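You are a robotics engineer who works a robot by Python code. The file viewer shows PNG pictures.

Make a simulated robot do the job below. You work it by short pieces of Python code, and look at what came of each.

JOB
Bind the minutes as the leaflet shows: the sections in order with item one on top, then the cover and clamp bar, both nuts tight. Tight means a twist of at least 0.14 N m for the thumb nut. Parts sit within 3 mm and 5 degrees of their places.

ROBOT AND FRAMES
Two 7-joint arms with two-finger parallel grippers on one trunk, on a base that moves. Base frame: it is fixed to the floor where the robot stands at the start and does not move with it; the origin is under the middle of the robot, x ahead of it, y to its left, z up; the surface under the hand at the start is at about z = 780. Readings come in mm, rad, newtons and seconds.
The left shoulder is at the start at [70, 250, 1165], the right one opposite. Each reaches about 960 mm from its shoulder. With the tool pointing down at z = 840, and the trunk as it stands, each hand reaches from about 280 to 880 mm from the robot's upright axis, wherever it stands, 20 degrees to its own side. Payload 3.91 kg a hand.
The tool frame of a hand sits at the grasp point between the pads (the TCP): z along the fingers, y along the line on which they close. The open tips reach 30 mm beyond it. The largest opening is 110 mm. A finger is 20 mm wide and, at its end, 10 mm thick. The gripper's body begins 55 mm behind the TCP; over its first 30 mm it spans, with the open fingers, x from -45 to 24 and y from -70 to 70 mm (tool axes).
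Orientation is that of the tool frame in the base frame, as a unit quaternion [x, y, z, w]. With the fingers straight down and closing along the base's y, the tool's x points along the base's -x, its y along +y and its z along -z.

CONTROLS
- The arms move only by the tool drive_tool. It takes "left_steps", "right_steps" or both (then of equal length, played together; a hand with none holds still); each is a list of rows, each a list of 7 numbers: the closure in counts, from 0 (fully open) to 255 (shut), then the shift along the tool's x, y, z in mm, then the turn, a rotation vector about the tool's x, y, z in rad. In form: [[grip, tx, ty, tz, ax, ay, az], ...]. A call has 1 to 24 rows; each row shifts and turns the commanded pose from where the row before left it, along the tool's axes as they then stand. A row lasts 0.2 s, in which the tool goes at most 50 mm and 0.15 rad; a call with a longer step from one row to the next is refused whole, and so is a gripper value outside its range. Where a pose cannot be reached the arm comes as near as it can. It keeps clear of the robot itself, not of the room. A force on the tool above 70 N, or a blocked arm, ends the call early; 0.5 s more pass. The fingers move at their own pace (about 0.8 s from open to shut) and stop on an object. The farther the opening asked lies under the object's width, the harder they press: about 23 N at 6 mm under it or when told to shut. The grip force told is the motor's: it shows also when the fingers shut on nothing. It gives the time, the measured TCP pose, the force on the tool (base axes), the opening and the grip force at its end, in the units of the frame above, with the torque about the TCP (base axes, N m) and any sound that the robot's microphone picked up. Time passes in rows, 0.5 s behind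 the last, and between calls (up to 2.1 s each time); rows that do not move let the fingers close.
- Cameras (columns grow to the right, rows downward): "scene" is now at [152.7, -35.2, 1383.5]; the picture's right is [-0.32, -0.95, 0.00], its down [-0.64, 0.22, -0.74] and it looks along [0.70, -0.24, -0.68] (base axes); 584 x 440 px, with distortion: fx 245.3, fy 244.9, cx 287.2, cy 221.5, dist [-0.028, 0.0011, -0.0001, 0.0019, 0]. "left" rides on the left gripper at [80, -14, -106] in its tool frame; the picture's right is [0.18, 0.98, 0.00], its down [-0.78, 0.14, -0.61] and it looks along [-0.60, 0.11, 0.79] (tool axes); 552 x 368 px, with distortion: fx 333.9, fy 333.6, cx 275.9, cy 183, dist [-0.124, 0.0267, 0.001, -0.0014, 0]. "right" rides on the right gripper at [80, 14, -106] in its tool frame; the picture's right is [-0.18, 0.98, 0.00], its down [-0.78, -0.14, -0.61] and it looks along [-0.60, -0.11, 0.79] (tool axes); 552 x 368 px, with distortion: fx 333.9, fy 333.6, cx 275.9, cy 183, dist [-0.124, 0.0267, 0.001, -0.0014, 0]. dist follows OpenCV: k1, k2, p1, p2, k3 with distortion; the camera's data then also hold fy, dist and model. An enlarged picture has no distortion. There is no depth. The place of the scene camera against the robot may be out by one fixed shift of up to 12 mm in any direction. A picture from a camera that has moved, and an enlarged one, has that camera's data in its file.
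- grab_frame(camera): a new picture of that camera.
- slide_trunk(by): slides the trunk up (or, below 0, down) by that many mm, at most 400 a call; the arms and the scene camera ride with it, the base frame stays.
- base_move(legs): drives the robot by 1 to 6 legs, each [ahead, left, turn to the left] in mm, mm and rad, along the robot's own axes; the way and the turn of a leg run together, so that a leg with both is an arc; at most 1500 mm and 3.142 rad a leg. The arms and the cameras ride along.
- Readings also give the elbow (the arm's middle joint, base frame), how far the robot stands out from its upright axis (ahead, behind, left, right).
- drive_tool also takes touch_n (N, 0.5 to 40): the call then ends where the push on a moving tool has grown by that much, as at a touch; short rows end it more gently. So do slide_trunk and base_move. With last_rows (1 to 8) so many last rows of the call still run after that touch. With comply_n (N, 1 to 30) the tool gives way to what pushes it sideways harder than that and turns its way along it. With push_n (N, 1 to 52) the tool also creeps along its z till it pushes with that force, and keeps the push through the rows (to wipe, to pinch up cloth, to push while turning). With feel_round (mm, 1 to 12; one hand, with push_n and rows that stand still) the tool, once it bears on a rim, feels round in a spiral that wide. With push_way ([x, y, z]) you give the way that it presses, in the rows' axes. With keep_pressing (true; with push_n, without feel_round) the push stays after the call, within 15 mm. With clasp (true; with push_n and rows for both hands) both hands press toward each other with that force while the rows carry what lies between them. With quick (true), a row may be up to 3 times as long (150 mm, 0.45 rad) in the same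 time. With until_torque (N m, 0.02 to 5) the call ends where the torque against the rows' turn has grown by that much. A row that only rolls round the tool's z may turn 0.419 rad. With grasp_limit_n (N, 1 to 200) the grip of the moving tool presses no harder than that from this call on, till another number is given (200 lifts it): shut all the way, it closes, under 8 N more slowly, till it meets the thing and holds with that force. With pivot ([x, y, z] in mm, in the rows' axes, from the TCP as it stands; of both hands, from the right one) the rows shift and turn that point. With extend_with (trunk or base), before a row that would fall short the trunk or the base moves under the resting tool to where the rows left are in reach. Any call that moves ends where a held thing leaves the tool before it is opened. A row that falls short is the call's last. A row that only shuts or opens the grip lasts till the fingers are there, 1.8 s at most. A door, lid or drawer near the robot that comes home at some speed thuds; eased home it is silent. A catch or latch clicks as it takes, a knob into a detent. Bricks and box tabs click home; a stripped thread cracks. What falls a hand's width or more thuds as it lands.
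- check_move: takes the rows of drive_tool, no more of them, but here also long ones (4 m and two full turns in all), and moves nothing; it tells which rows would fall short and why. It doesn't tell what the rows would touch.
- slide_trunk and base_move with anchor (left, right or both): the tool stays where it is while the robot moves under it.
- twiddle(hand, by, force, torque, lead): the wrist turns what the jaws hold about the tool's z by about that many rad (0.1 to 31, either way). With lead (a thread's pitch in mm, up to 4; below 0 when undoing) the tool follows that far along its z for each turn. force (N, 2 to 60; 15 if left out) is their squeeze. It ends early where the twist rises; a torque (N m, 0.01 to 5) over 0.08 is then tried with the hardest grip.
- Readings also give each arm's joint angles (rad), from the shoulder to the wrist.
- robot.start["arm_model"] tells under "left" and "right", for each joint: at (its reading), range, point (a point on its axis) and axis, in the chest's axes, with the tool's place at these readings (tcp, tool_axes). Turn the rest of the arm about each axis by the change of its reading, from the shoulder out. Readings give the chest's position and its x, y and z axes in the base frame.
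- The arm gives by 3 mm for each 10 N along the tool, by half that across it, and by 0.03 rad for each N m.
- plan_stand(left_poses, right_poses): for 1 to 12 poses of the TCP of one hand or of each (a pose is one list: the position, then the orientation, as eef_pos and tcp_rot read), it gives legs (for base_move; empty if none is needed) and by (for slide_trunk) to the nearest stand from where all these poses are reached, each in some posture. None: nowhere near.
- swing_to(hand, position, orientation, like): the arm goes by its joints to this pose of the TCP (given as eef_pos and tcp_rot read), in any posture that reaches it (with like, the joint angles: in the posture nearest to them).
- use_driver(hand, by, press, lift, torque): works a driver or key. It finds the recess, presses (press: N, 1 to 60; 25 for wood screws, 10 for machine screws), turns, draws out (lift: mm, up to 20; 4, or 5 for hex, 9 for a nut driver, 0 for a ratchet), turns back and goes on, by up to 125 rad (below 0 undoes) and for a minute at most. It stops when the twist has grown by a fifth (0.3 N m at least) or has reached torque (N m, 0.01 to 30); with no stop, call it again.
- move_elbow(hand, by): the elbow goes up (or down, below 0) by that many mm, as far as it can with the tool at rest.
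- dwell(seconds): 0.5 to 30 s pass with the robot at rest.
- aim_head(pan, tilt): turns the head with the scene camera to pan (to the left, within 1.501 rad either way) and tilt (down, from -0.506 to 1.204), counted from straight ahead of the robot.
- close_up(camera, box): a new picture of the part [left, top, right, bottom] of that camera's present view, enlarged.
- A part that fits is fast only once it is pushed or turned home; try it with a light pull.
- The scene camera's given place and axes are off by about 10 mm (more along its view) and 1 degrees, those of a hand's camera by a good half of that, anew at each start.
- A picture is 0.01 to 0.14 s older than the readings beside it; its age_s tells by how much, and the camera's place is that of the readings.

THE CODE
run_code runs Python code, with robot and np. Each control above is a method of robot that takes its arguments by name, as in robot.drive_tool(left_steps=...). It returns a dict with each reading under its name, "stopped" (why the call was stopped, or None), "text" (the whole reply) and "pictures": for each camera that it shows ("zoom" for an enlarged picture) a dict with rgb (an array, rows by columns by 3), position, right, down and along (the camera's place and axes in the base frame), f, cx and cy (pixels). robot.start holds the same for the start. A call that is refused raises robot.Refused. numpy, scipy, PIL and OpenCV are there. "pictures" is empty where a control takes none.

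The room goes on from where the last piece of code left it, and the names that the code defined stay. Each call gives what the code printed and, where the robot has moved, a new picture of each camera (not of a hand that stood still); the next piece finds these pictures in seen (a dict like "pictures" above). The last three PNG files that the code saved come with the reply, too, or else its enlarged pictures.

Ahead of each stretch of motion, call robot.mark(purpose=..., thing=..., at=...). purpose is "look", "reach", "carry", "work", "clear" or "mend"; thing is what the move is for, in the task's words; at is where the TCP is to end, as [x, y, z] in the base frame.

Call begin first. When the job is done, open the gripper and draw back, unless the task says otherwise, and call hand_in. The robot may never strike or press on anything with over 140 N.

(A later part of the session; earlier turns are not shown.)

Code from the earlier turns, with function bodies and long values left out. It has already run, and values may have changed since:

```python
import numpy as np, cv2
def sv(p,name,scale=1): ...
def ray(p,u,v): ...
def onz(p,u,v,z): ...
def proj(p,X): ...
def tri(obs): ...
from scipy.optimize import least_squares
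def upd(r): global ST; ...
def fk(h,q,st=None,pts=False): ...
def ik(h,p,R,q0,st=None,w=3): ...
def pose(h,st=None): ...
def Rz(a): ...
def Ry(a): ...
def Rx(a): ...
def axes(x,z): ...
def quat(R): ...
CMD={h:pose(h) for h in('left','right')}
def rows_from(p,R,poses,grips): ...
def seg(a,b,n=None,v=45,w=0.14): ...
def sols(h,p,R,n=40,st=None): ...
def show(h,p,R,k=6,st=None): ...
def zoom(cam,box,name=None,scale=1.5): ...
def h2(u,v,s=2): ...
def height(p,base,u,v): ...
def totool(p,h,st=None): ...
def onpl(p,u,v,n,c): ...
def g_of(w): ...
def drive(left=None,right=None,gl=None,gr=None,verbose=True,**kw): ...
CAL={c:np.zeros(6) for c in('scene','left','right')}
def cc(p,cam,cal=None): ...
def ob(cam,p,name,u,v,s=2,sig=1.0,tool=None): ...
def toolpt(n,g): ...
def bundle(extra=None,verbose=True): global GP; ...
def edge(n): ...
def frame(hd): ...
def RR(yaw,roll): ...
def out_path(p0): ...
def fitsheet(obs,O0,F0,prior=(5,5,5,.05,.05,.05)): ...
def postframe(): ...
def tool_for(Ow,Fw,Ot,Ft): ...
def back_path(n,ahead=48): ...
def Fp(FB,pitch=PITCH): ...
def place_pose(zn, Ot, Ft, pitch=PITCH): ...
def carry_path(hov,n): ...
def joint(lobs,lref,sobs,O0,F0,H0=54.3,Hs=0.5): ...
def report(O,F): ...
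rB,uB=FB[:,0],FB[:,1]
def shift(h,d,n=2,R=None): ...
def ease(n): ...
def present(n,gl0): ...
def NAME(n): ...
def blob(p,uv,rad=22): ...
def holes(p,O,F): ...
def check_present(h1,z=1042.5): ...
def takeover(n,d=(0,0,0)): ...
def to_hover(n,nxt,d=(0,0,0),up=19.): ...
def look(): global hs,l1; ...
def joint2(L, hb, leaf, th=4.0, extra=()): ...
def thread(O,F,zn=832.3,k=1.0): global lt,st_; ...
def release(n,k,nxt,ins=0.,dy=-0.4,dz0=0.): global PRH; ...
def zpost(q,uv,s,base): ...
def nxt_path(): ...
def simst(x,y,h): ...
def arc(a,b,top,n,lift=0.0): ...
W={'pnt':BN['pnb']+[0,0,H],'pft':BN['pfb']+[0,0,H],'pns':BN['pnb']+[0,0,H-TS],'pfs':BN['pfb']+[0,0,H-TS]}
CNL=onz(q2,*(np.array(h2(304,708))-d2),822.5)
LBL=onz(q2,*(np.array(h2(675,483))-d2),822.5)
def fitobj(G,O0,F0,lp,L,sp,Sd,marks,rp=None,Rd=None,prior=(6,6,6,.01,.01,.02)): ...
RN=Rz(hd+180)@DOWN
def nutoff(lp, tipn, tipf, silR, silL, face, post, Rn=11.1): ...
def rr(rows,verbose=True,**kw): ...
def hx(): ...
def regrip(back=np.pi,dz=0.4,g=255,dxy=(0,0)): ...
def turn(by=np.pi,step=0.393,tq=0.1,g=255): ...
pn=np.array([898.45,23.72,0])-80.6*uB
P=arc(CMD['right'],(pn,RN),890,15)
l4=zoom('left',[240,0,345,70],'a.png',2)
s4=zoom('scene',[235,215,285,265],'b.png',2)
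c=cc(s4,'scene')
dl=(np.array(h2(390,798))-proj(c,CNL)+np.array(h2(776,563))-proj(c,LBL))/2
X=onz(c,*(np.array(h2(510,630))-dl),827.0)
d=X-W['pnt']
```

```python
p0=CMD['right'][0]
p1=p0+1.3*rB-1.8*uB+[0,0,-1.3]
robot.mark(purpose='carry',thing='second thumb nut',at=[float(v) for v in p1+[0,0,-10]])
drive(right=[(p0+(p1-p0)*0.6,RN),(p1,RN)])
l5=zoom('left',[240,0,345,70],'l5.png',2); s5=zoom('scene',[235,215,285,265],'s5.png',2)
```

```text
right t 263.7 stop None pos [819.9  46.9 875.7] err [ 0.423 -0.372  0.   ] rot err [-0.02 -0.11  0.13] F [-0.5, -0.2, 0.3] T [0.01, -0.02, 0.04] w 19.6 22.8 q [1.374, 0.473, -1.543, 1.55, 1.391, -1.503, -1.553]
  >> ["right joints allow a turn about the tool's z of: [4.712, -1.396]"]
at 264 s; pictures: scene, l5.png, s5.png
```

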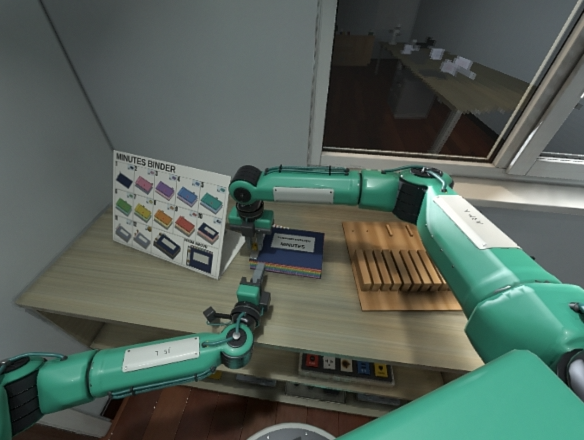

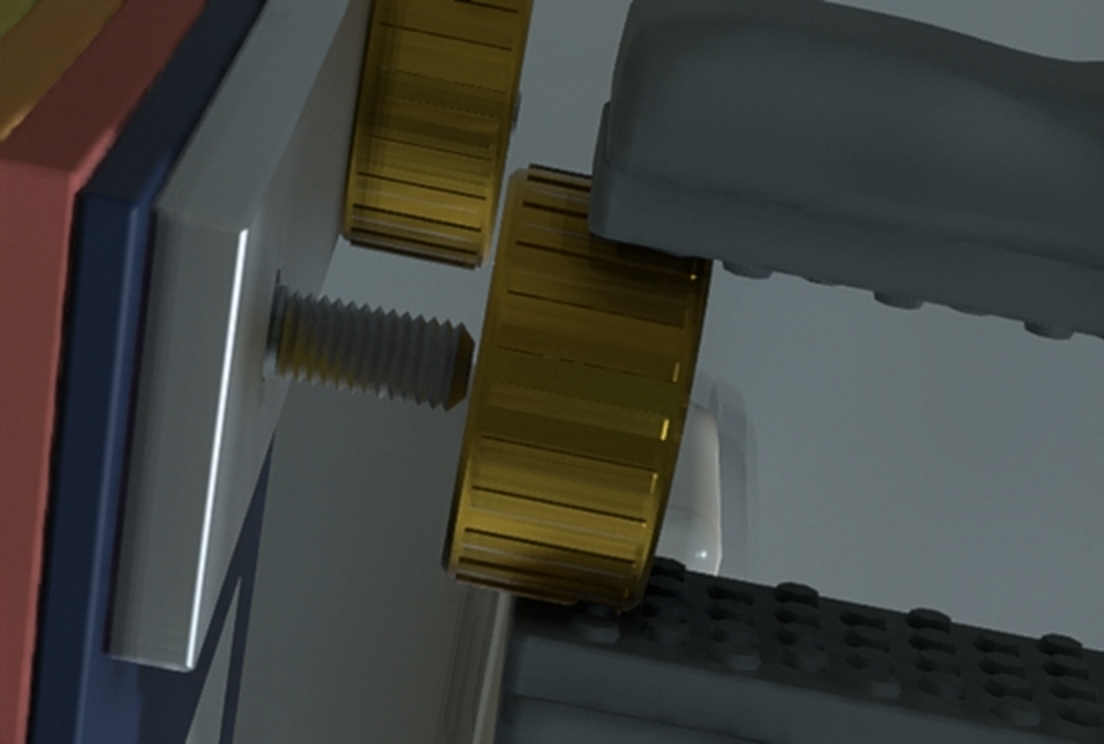

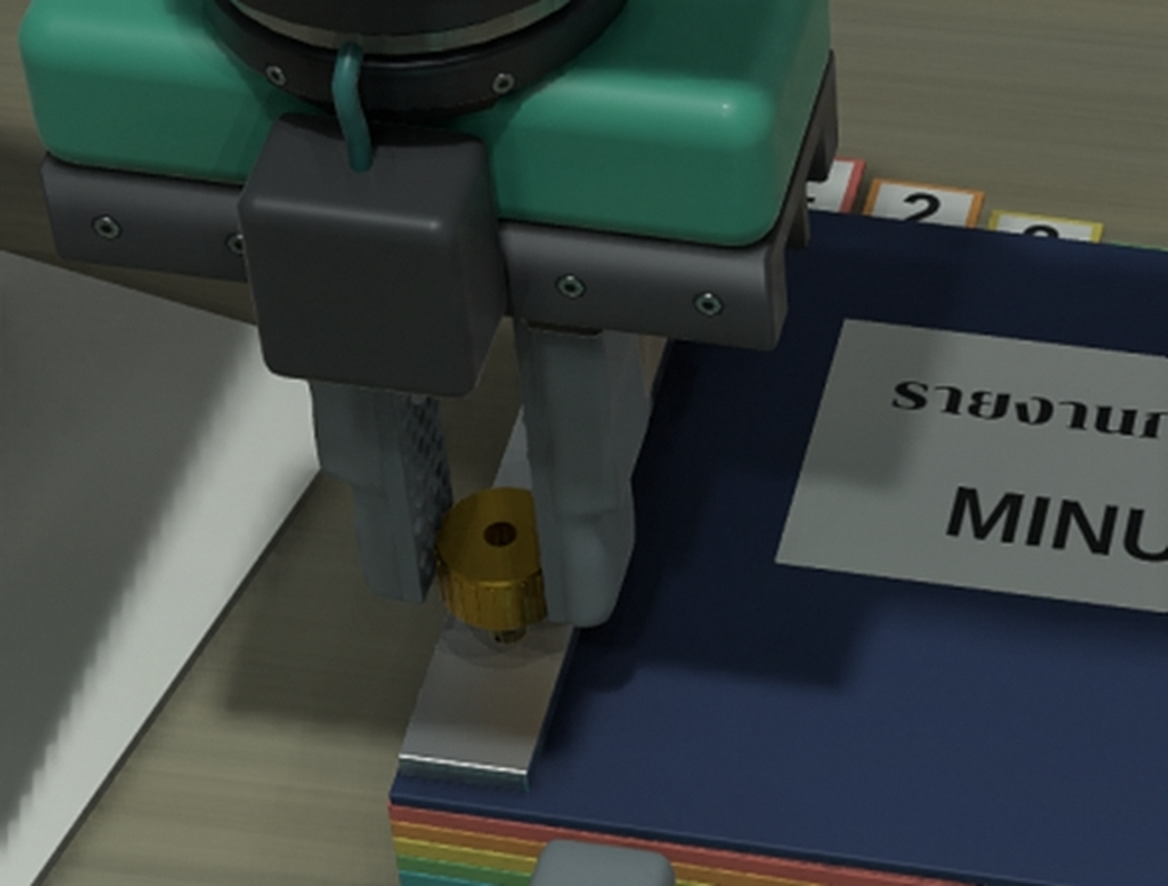

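```python
c=cc(s5,'scene')
X=onz(c,*(np.array(h2(500,533))-dl),851.0)
d=X-W['pnt']; print('nut top rel post (r,u)',d@rB,d@uB)
ql=nutoff(l5,(468,372),(515,113),(447,572),(513,168),[(480,370)],'pnt')
```

```text
nut top rel post (r,u) -0.3196648916735911 0.6814300733901694
lat dir (r,u) [ 0.974 -0.229] {'R': (np.float64(10.820231767081571), np.float64(0.8075838604711407)), 'L': (np.float64(-10.60424748280454), np.float64(0.5051328686059833))} [array([-0.148,  0.653])]
at 264 s; pictures: none, as the robot has not moved
```

```python
p1=CMD['right'][0]-0.3*uB
drive(right=[(p1+[0,0,-dz],RN) for dz in (1.5,3,4.5,6,7,8,9,10)],touch_n=3)
l6=zoom('left',[240,0,345,70],'l6.png',2); s6=zoom('scene',[235,215,285,265],'s6.png',2)
```

```text
right t 264.7 stop stopped in row 3 (right hand): the force on the tool changed by as much as was asked; the commanded pose now lies on the row's line, as far along as the tool got pos [820.   46.8 875.6] err [ 0.809 -0.562  9.9  ] rot err [-0.02 -0.11  0.13] F [-0.9, 0.0, -0.5] T [-0.01, -0.04, 0.03] w 19.6 22.4 q [1.374, 0.473, -1.543, 1.55, 1.391, -1.504, -1.553]
  >> ["right joints allow a turn about the tool's z of: [4.712, -1.396]", "stopped in row 3 (right hand): the force on the tool changed by as much as was asked; the commanded pose now lies on the row's line, as far along as the tool got"]
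at 265 s; pictures: scene, l6.png, s6.png
```

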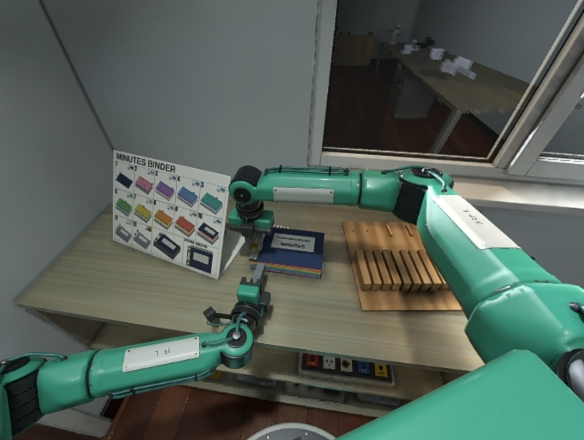

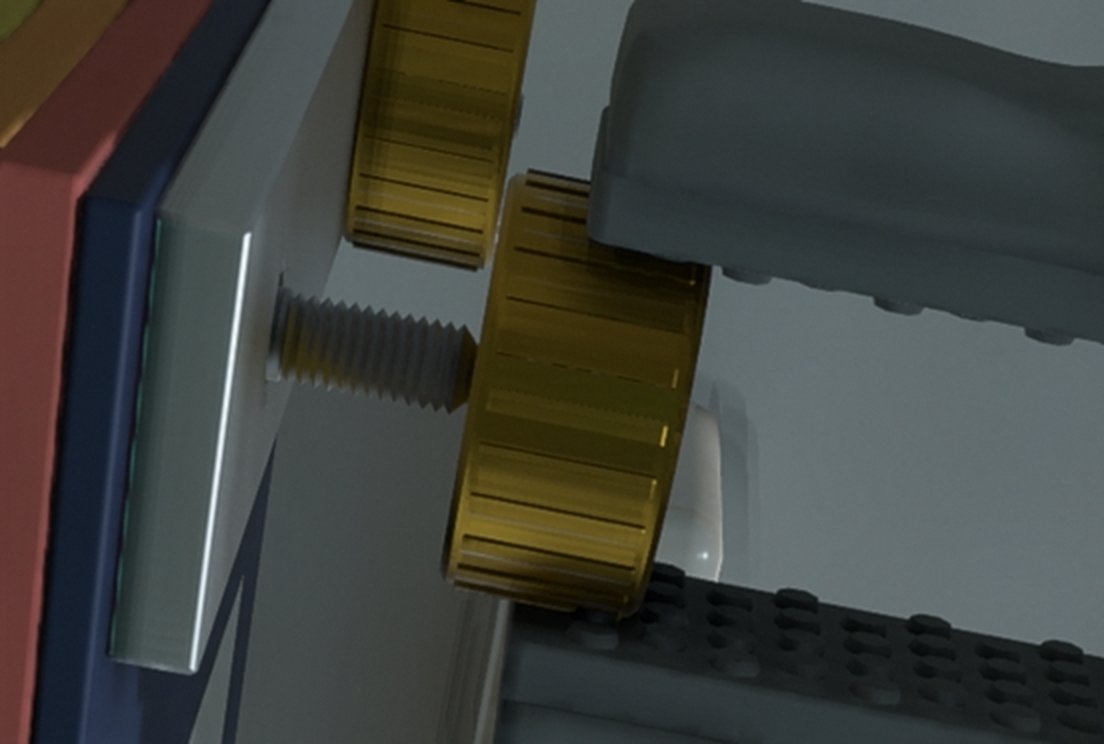

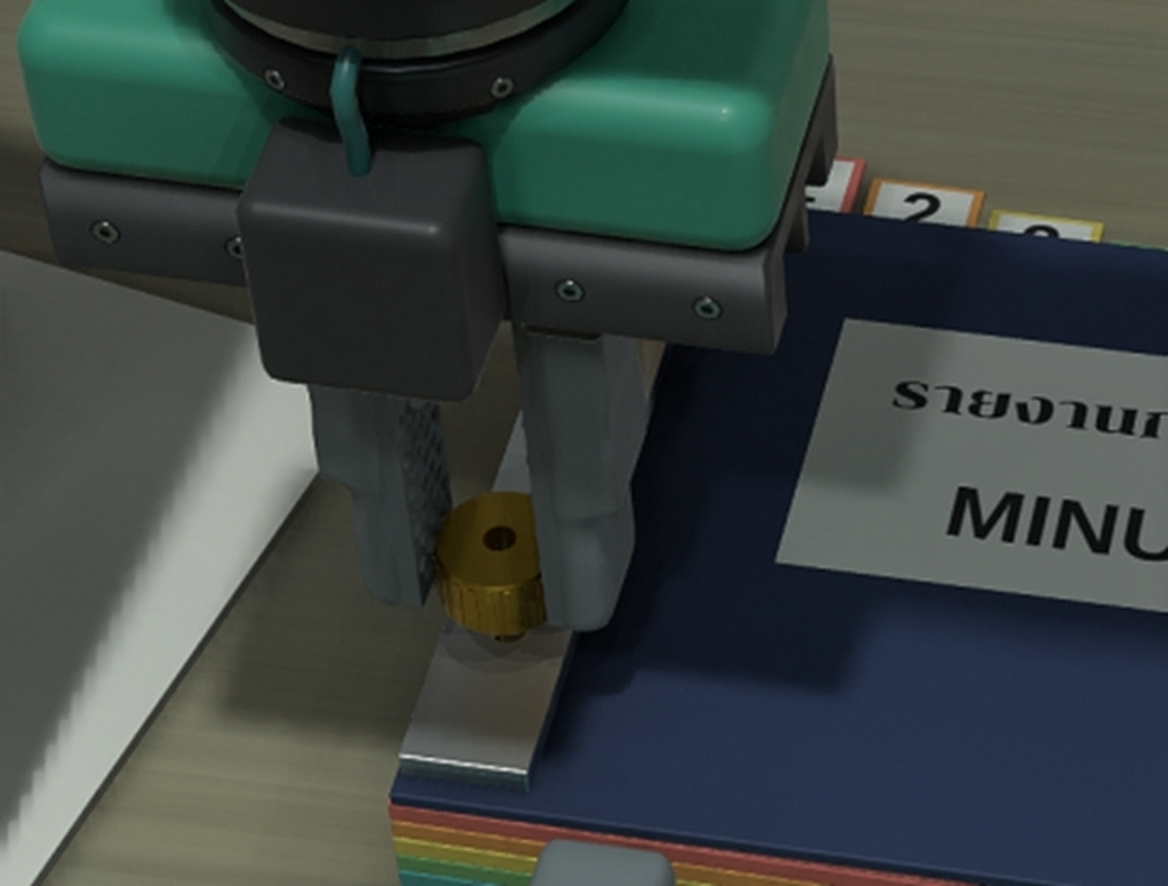

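```python
from PIL import Image
r6=zoom('right',[200,120,380,260],'r6.png',2)
def crop(p,box,s):
    im=Image.fromarray(p['rgb']).crop(box); return im.resize((im.width*s,im.height*s),Image.BICUBIC)
b=(205,225,295,335)
ims=[crop(p,b,6) for p in (s4,s6)]
o=Image.new('RGB',(ims[0].width*2,ims[0].height))
for i,m in enumerate(ims): o.paste(Image.fromarray(np.clip(np.array(m)*1.6,0,255).astype('uint8')),(i*m.width,0))
o.save('cmp.png')
rf=robot.grab_frame(camera='right')['pictures']['right']; sv(rf,'rf.png',2)
```

```text
at 265 s; pictures: r6.png, cmp.png, rf.png
```

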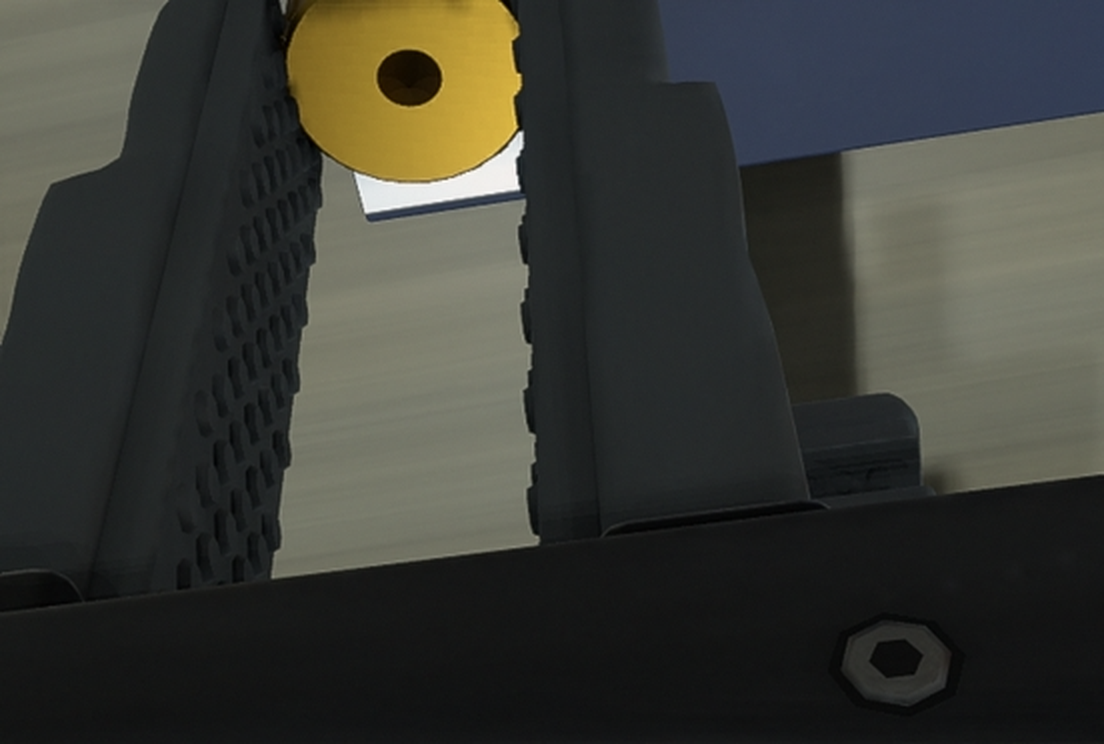

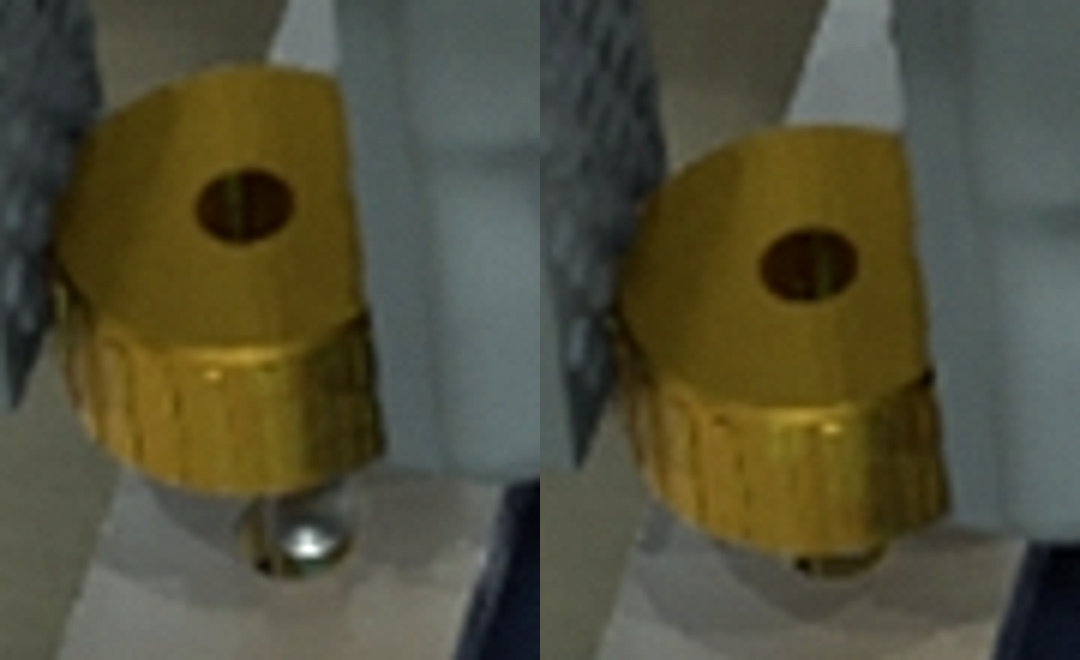

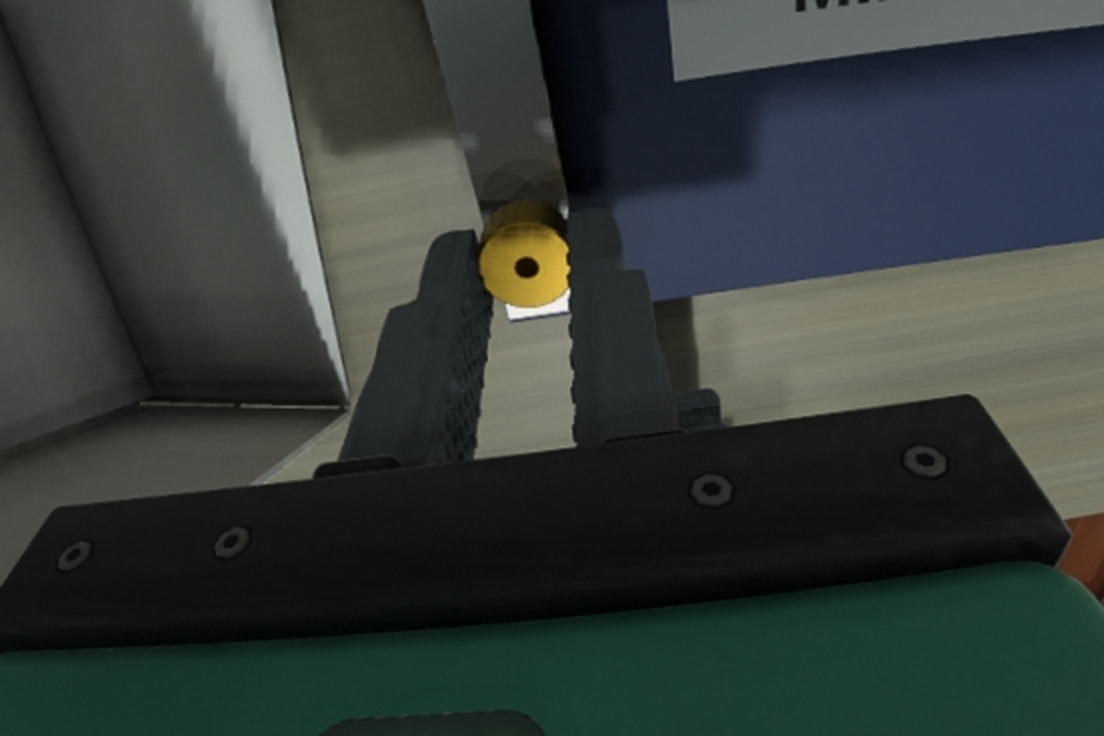

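```python
def regcam(pics,cam,obs):
    def f(x):
        r=[]
        for p,X,uv in obs:
            q=cc(p,cam,{cam:CAL[cam]+x}); d=(X-q['position'])@q['along']; r+=list((proj(q,X)-np.array(uv))*d/q['f']/0.2)
        return np.r_[r,x/[5,5,3,.006,.006,.006]]
    s=least_squares(f,np.zeros(6)); print(s.x.round(4),s.fun.round(1)); return {cam:CAL[cam]+s.x}
cal=regcam(None,'right',[(r6,CNL,h2(368,221)),(rf,LBL,h2(674,81))])
qr=cc(r6,'right',cal)
for z in (849.5,850.5,851.5):
    X=onz(qr,*h2(409,77),z); d=X-W['pnt']
    X2=onz(cc(s6,'scene'),*(np.array([205+(809-540+0.5)/6-0.5,225+(265+.5)/6-.5])-dl),z); d2=X2-W['pnt']
    print(z,'right cam',round(d@rB,2),round(d@uB,2),' scene',round(d2@rB,2),round(d2@uB,2))
X2=onz(cc(s4,'scene'),*(np.array([205+(292+0.5)/6-0.5,225+(533+.5)/6-.5])-dl),827); d2=X2-W['pnt']; print('bar hole',d2@rB,d2@uB)
print('CNL rel post',(CNL-W['pnt'])@rB,(CNL-W['pnt'])@uB)
```

```text
[-3.183 -4.201 -1.727  0.     0.001 -0.004] [ 0.2  0.2 -0.2 -0.2 -0.6 -0.8 -0.6  0.   0.2 -0.6]
849.5 right cam 0.09 -2.24  scene -0.52 0.86
850.5 right cam 0.24 -1.67  scene -0.19 0.02
851.5 right cam 0.38 -1.11  scene 0.13 -0.83
bar hole -1.1725183467760871 0.49777767421202523
CNL rel post -11.839412817615962 -34.652919485138206
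at 265 s; pictures: none, as the robot has not moved
```

```python
pA=p1.copy()   # last commanded hover pose
print(pA, CMD['right'][0])
q0=CMD['right'][0].copy()
q1=q0+0.9*uB-0.1*rB
drive(right=[(q1+[0,0,0.3],RN)]+[(q1+[0,0,-dz],RN) for dz in (0.5,1.5,3,4.5,6,7,8,9,10)],touch_n=4)
l7=zoom('left',[240,0,345,70],'l7.png',2); s7=zoom('scene',[235,215,285,265],'s7.png',2)
```

```text
[819.191  47.362 875.7  ] [820.   46.8 875.6]
right t 267.2 stop stopped in row 10 (right hand): the force on the tool changed by as much as was asked; the commanded pose now lies on the row's line, as far along as the tool got pos [821.8  47.4 866.6] err [0.912 0.775 1.   ] rot err [ 0.07  0.45 -0.1 ] F [0.2, -0.1, -2.8] T [-0.04, -0.06, -0.03] w 19.6 23.2 q [1.36, 0.469, -1.545, 1.536, 1.388, -1.496, -1.562]
  >> ["right joints allow a turn about the tool's z of: [4.712, -1.396]", "stopped in row 10 (right hand): the force on the tool changed by as much as was asked; the commanded pose now lies on the row's line, as far along as the tool got"]
at 267 s; pictures: scene, right, l7.png, s7.png
```

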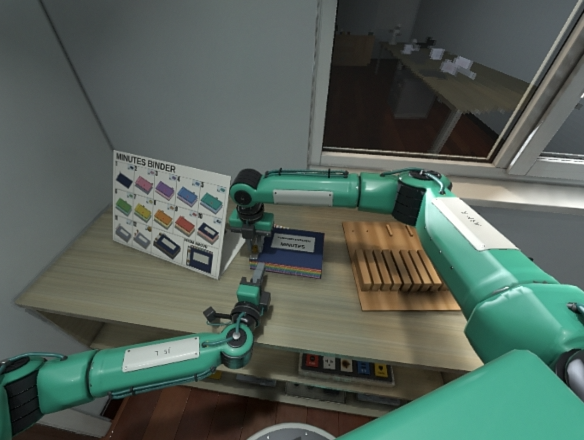

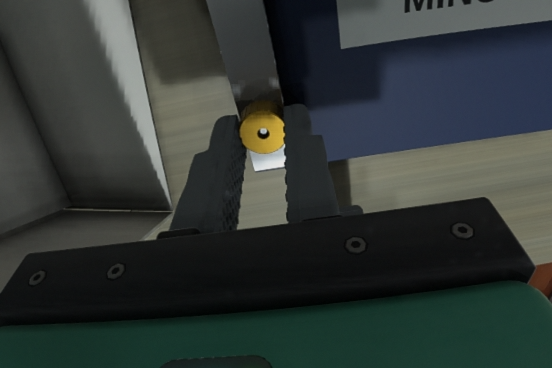

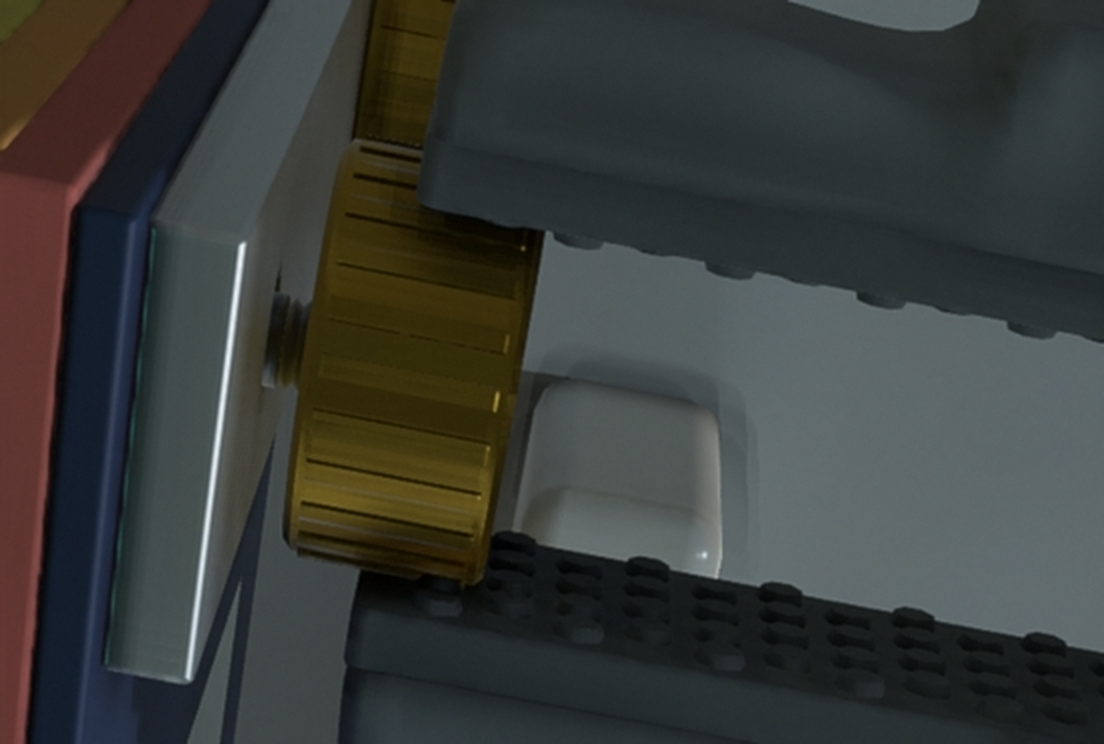

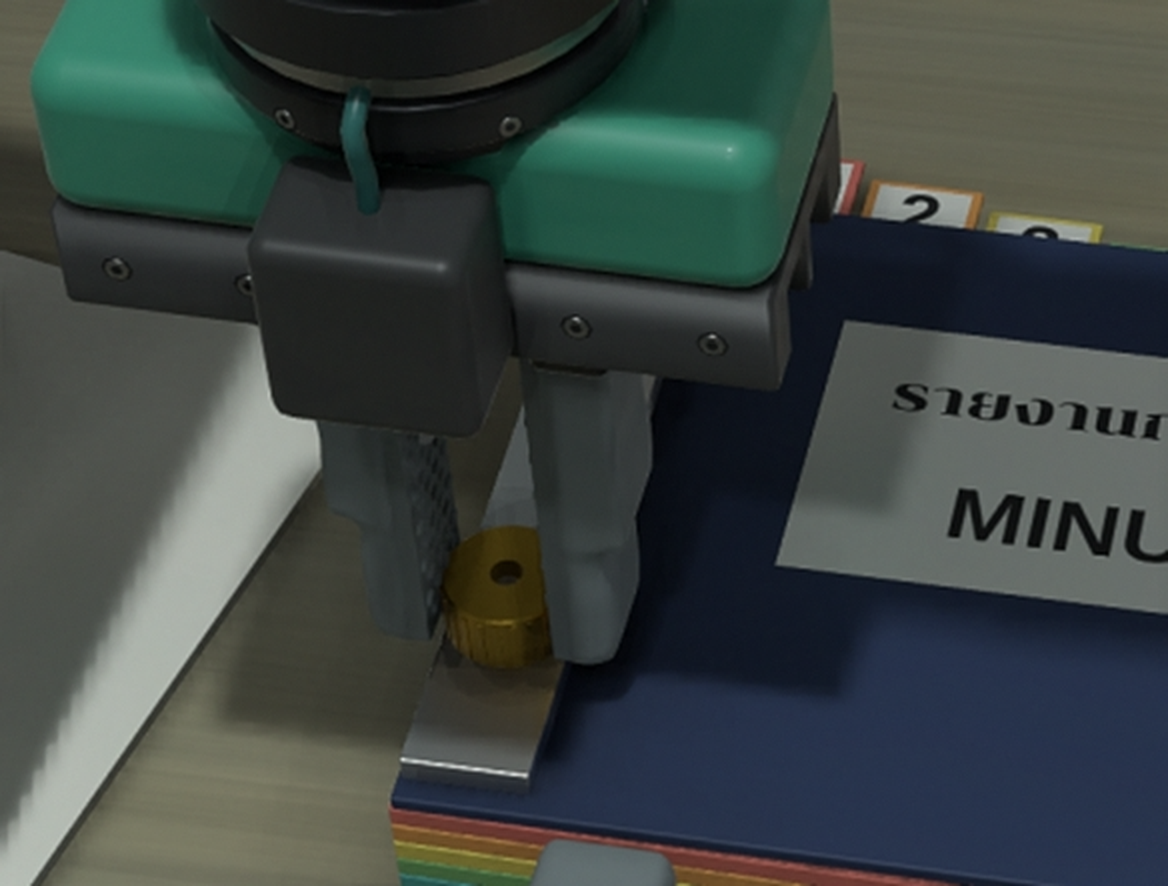

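```python
robot.mark(purpose='work',thing='second thumb nut',at=[821.5,47.2,864.0])
r=turn(step=0.393,tq=0.1)
print(r['stopped'])
if r['stopped'] is None:
    r=regrip(dz=0.4)
    print(r['stopped'])
l8=zoom('left',[240,0,345,70],'l8.png',2)
```

```text
t 269.5 hx 161.9 pos [820.8, 45.5, 865.4] F [1.7, -5.7, -1.9] T [-0.03, -0.06, 0.03] w 19.5 22.7 []
None
t 272.8 hx 342.4 pos [820.2, 46.6, 867.1] F [-1.1, -1.8, 0.5] T [-0.11, 0.06, 0.03] w 19.5 23.1 []
None
at 273 s; pictures: scene, l8.png
```

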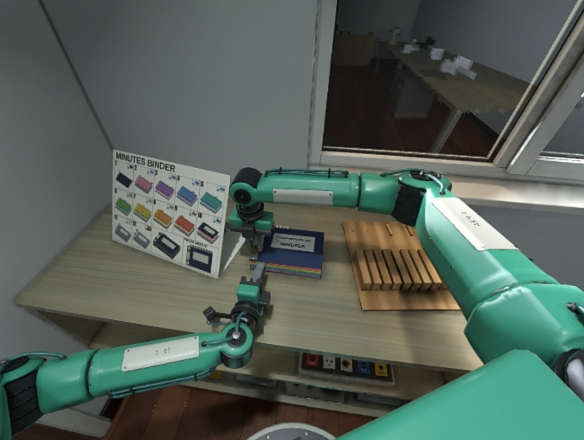

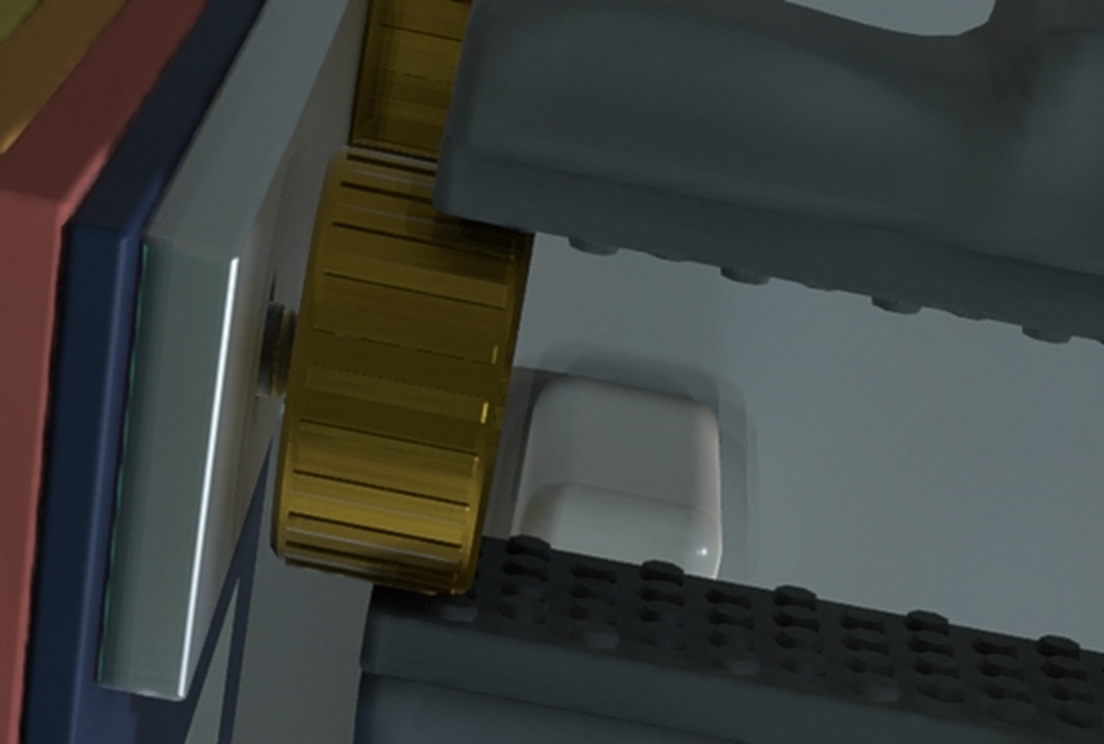

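```python
strokes=1
for dz,dxy in((1.8,(-0.1,-0.4)),(0.4,(0,0)),(0.4,(0,0))):
    r=turn(step=0.393,tq=0.1); strokes+=1
    if r['stopped']: print('STOP',r['stopped']); break
    r=regrip(dz=dz,dxy=dxy)
    if r['stopped']: print('STOP',r['stopped']); break
print(strokes)
l9=zoom('left',[240,0,345,70],'l9.png',2)
```

```text
t 274.8 hx 162.2 pos [819.1, 47.5, 866.7] F [-2.9, -3.2, -0.2] T [-0.06, 0.04, -0.01] w 19.5 23.0 []
t 278.6 hx 342.6 pos [820.3, 46.6, 863.6] F [0.7, -1.2, -0.5] T [-0.01, 0.03, 0.02] w 19.5 22.9 []
t 280.8 hx 162.2 pos [821.2, 46.3, 862.4] F [1.5, -2.2, 0.4] T [-0.01, 0.0, 0.01] w 19.5 22.8 []
t 283.9 hx 342.4 pos [820.4, 47.3, 864.4] F [0.3, 0.6, -0.4] T [0.05, -0.04, 0.01] w 19.6 22.7 []
t 286.0 hx 162.2 pos [820.2, 47.2, 864.0] F [-0.5, -0.1, 1.0] T [0.01, 0.0, 0.01] w 19.5 22.8 []
t 289.1 hx 342.6 pos [820.3, 47.3, 864.4] F [0.1, 0.2, 0.2] T [0.01, -0.05, -0.01] w 19.6 22.8 []
4
at 289 s; pictures: scene, l9.png
```

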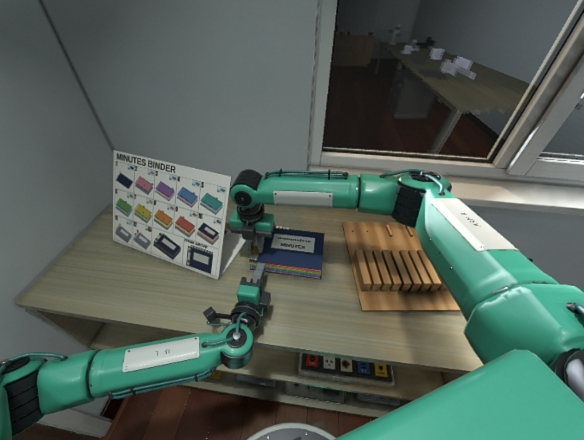

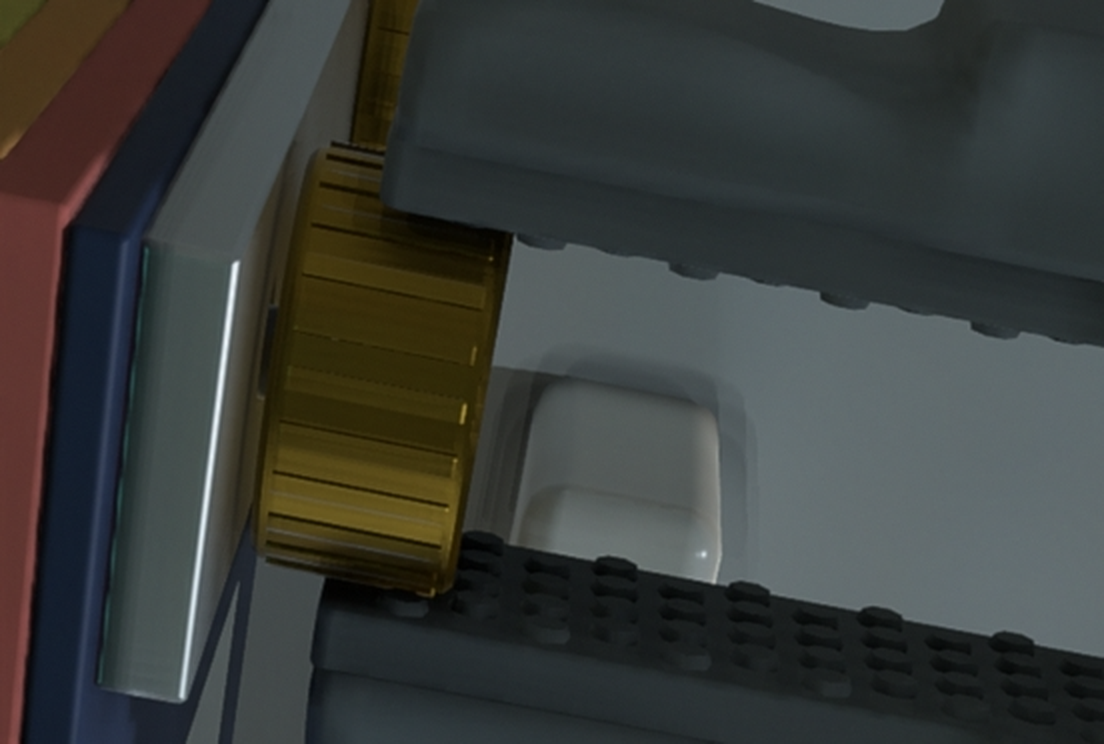

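```python
for i in range(3):
    r=turn(step=0.393,tq=0.1); strokes+=1
    if r['stopped']: print('STOP',r['stopped']); break
    if abs(r['right_ft_torque'][2])>0.07: print('torque rising'); break
    r=regrip(dz=0.4)
    if r['stopped']: print('STOP',r['stopped']); break
print(strokes)
l10=zoom('left',[240,0,345,70],'l10.png',2)
```

```text
t 291.3 hx 162.3 pos [820.3, 47.2, 864.0] F [-0.7, 1.0, -0.1] T [-0.01, -0.02, 0.02] w 19.5 22.6 []
t 294.4 hx 342.6 pos [819.2, 47.1, 863.6] F [-0.6, -0.5, -0.1] T [0.0, -0.01, 0.02] w 19.6 22.8 []
t 296.4 hx 162.2 pos [821.5, 46.3, 863.2] F [-0.1, 0.7, 0.4] T [0.06, -0.02, 0.0] w 19.5 23.2 []
t 299.6 hx 342.4 pos [820.6, 46.5, 862.6] F [-0.5, 0.8, 0.7] T [-0.02, 0.05, 0.03] w 19.6 23.0 []
t 301.7 hx 162.3 pos [820.9, 46.3, 862.2] F [0.7, -1.0, -0.1] T [-0.01, -0.02, 0.08] w 19.5 22.9 []
torque rising
7
at 302 s; pictures: scene, right, l10.png
```

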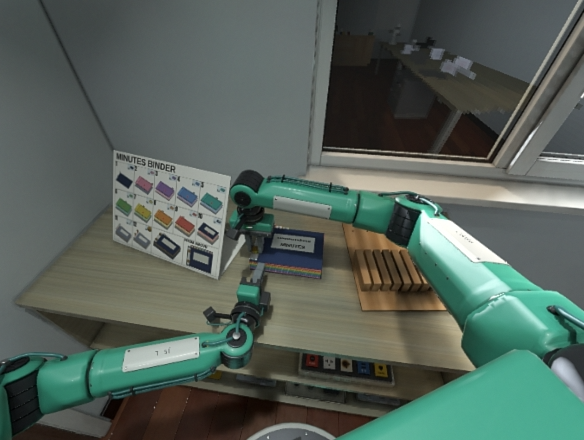

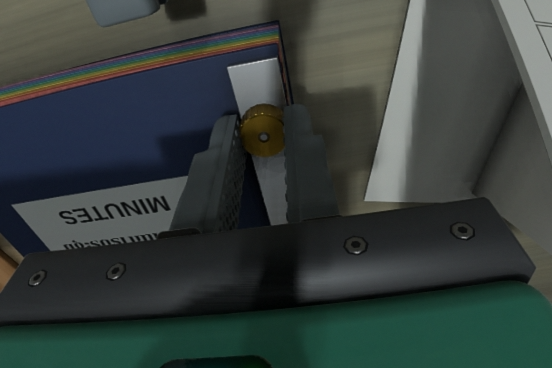

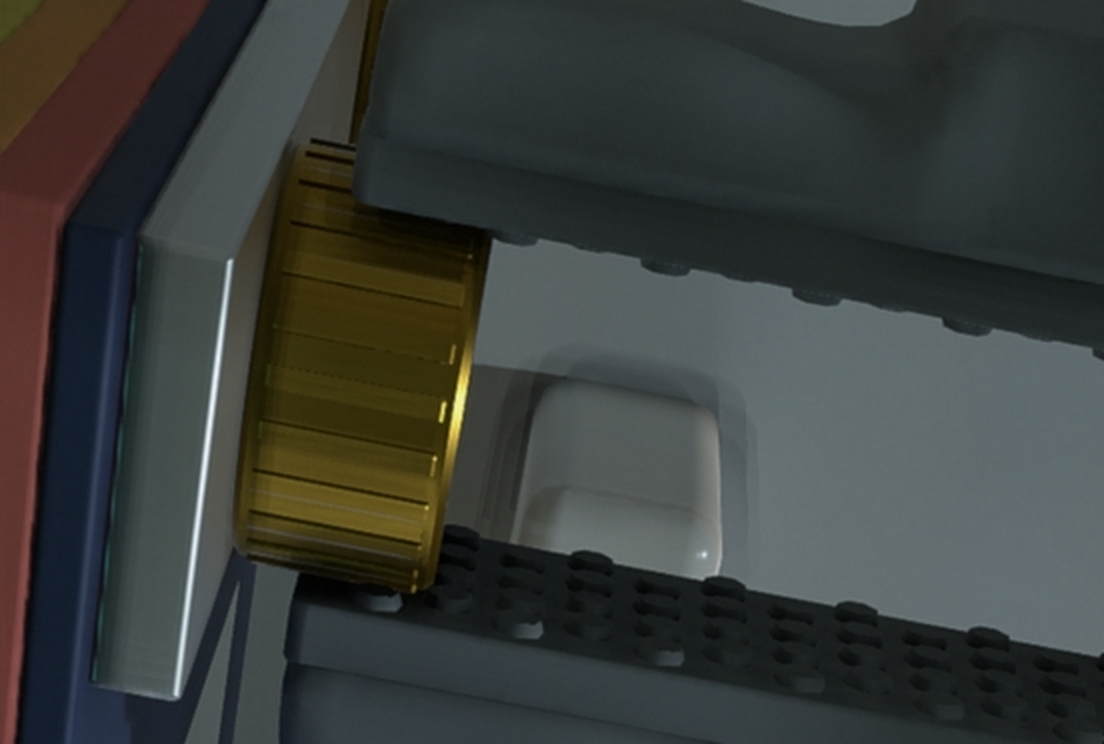

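```python
r=regrip(dz=0.2)
r=rr([[255,0,0,0,0,0,0.08]]*22,until_torque=0.2)
print(r['stopped'])
l11=zoom('left',[240,0,345,70],'l11.png',2)
```

```text
t 304.8 hx 342.5 pos [820.2, 46.6, 863.4] F [0.2, -1.4, 1.0] T [-0.06, 0.01, 0.04] w 19.5 23.0 []
t 309.6 hx 241.8 pos [819.8, 46.6, 863.2] F [-0.3, -0.1, -0.3] T [0.01, -0.02, 0.11] w 19.5 23.4 []
None
at 310 s; pictures: scene, right, l11.png
```

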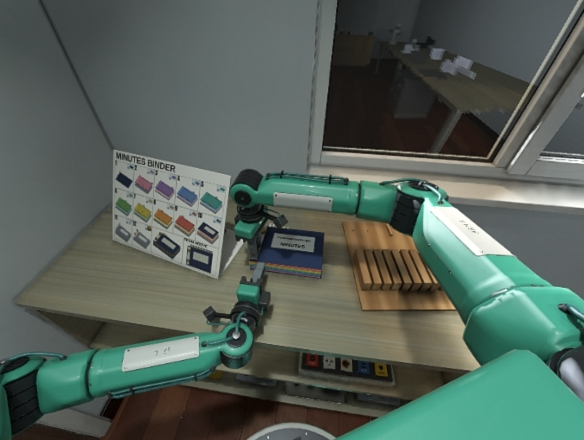

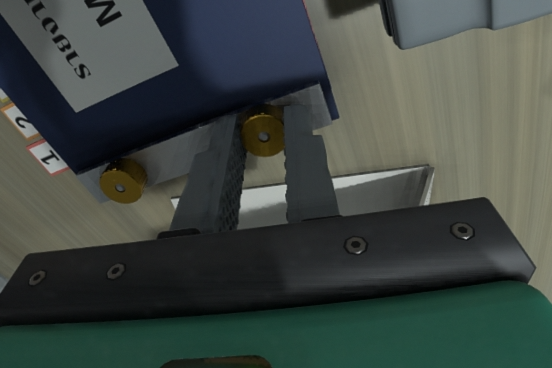

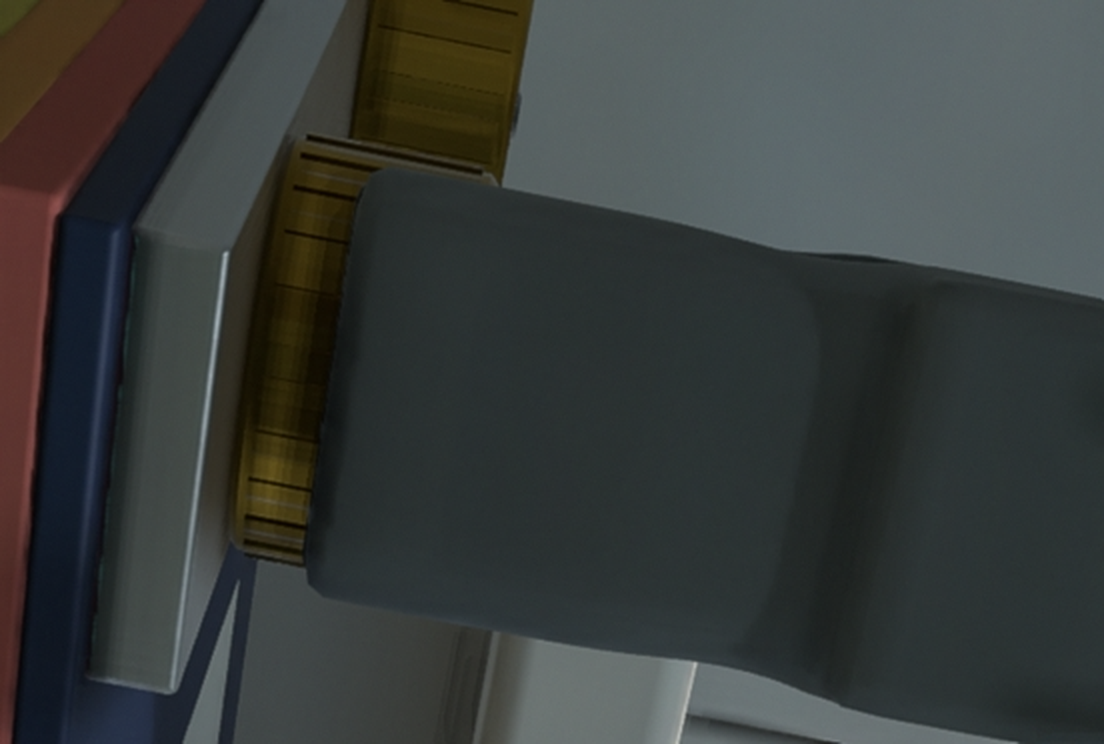

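```python
r=rr([[255,0,0,0,0,0,0.08]]*17,until_torque=0.2)
print(r['stopped'])
l12=zoom('left',[240,0,345,70],'l12.png',2)
```

```text
t 313.2 hx 164.0 pos [820.2, 47.4, 861.1] F [0.4, -0.3, -0.4] T [-0.08, 0.0, 0.18] w 19.5 23.4 []
None
at 313 s; pictures: scene, right, l12.png
```

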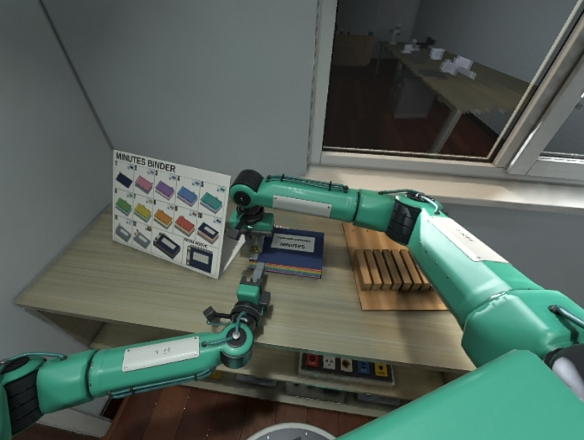

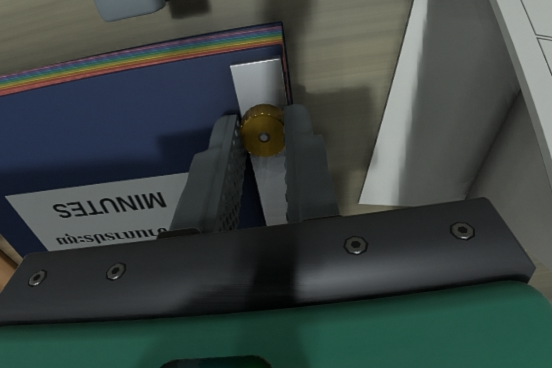

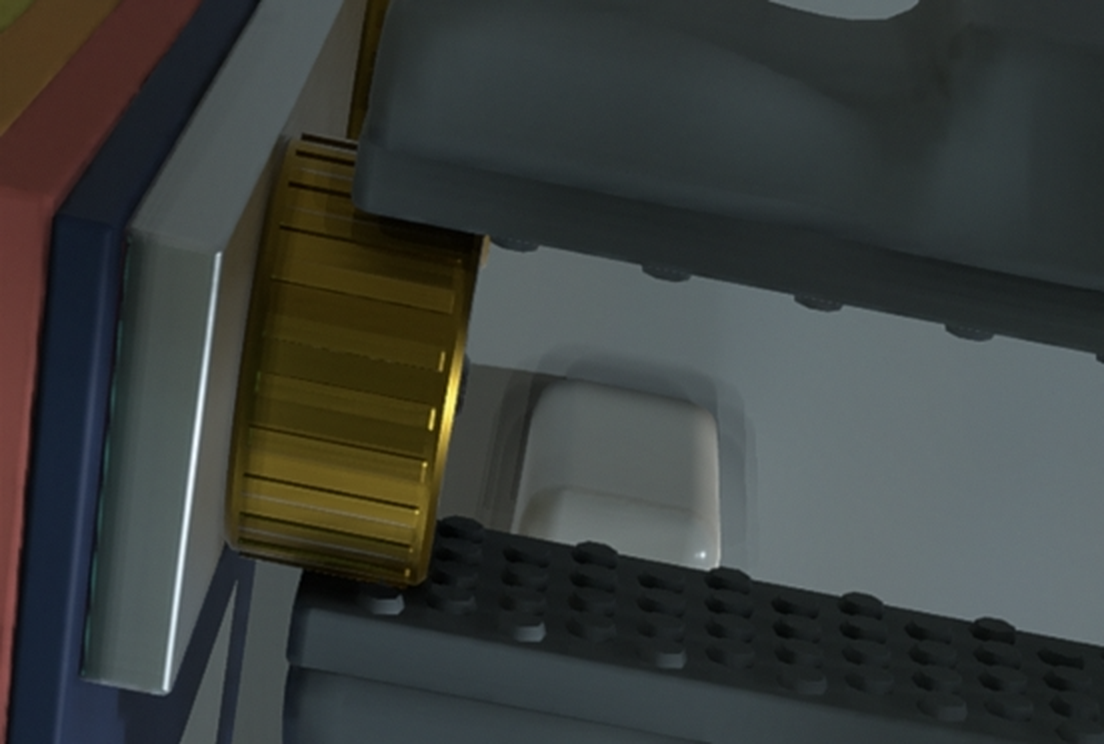

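```python
r=regrip(back=1.8,dz=0.1)
r=rr([[255,0,0,0,0,0,0.08]]*20,until_torque=0.22)
print(r['stopped'])
l13=zoom('left',[240,0,345,70],'l13.png',2)
```

```text
t 315.8 hx 266.8 pos [820.1, 47.7, 861.3] F [0.9, 0.2, -0.5] T [0.0, -0.04, 0.01] w 20.5 23.2 []
t 321.2 hx 177.9 pos [820.7, 47.3, 861.1] F [0.0, -0.5, 0.2] T [-0.01, -0.01, -0.03] w 19.6 23.0 ['stopped in row 20 (right hand): the torque grew by the amount asked; the commanded pose is now the measured one']
stopped in row 20 (right hand): the torque grew by the amount asked; the commanded pose is now the measured one
at 321 s; pictures: scene, right, l13.png
```

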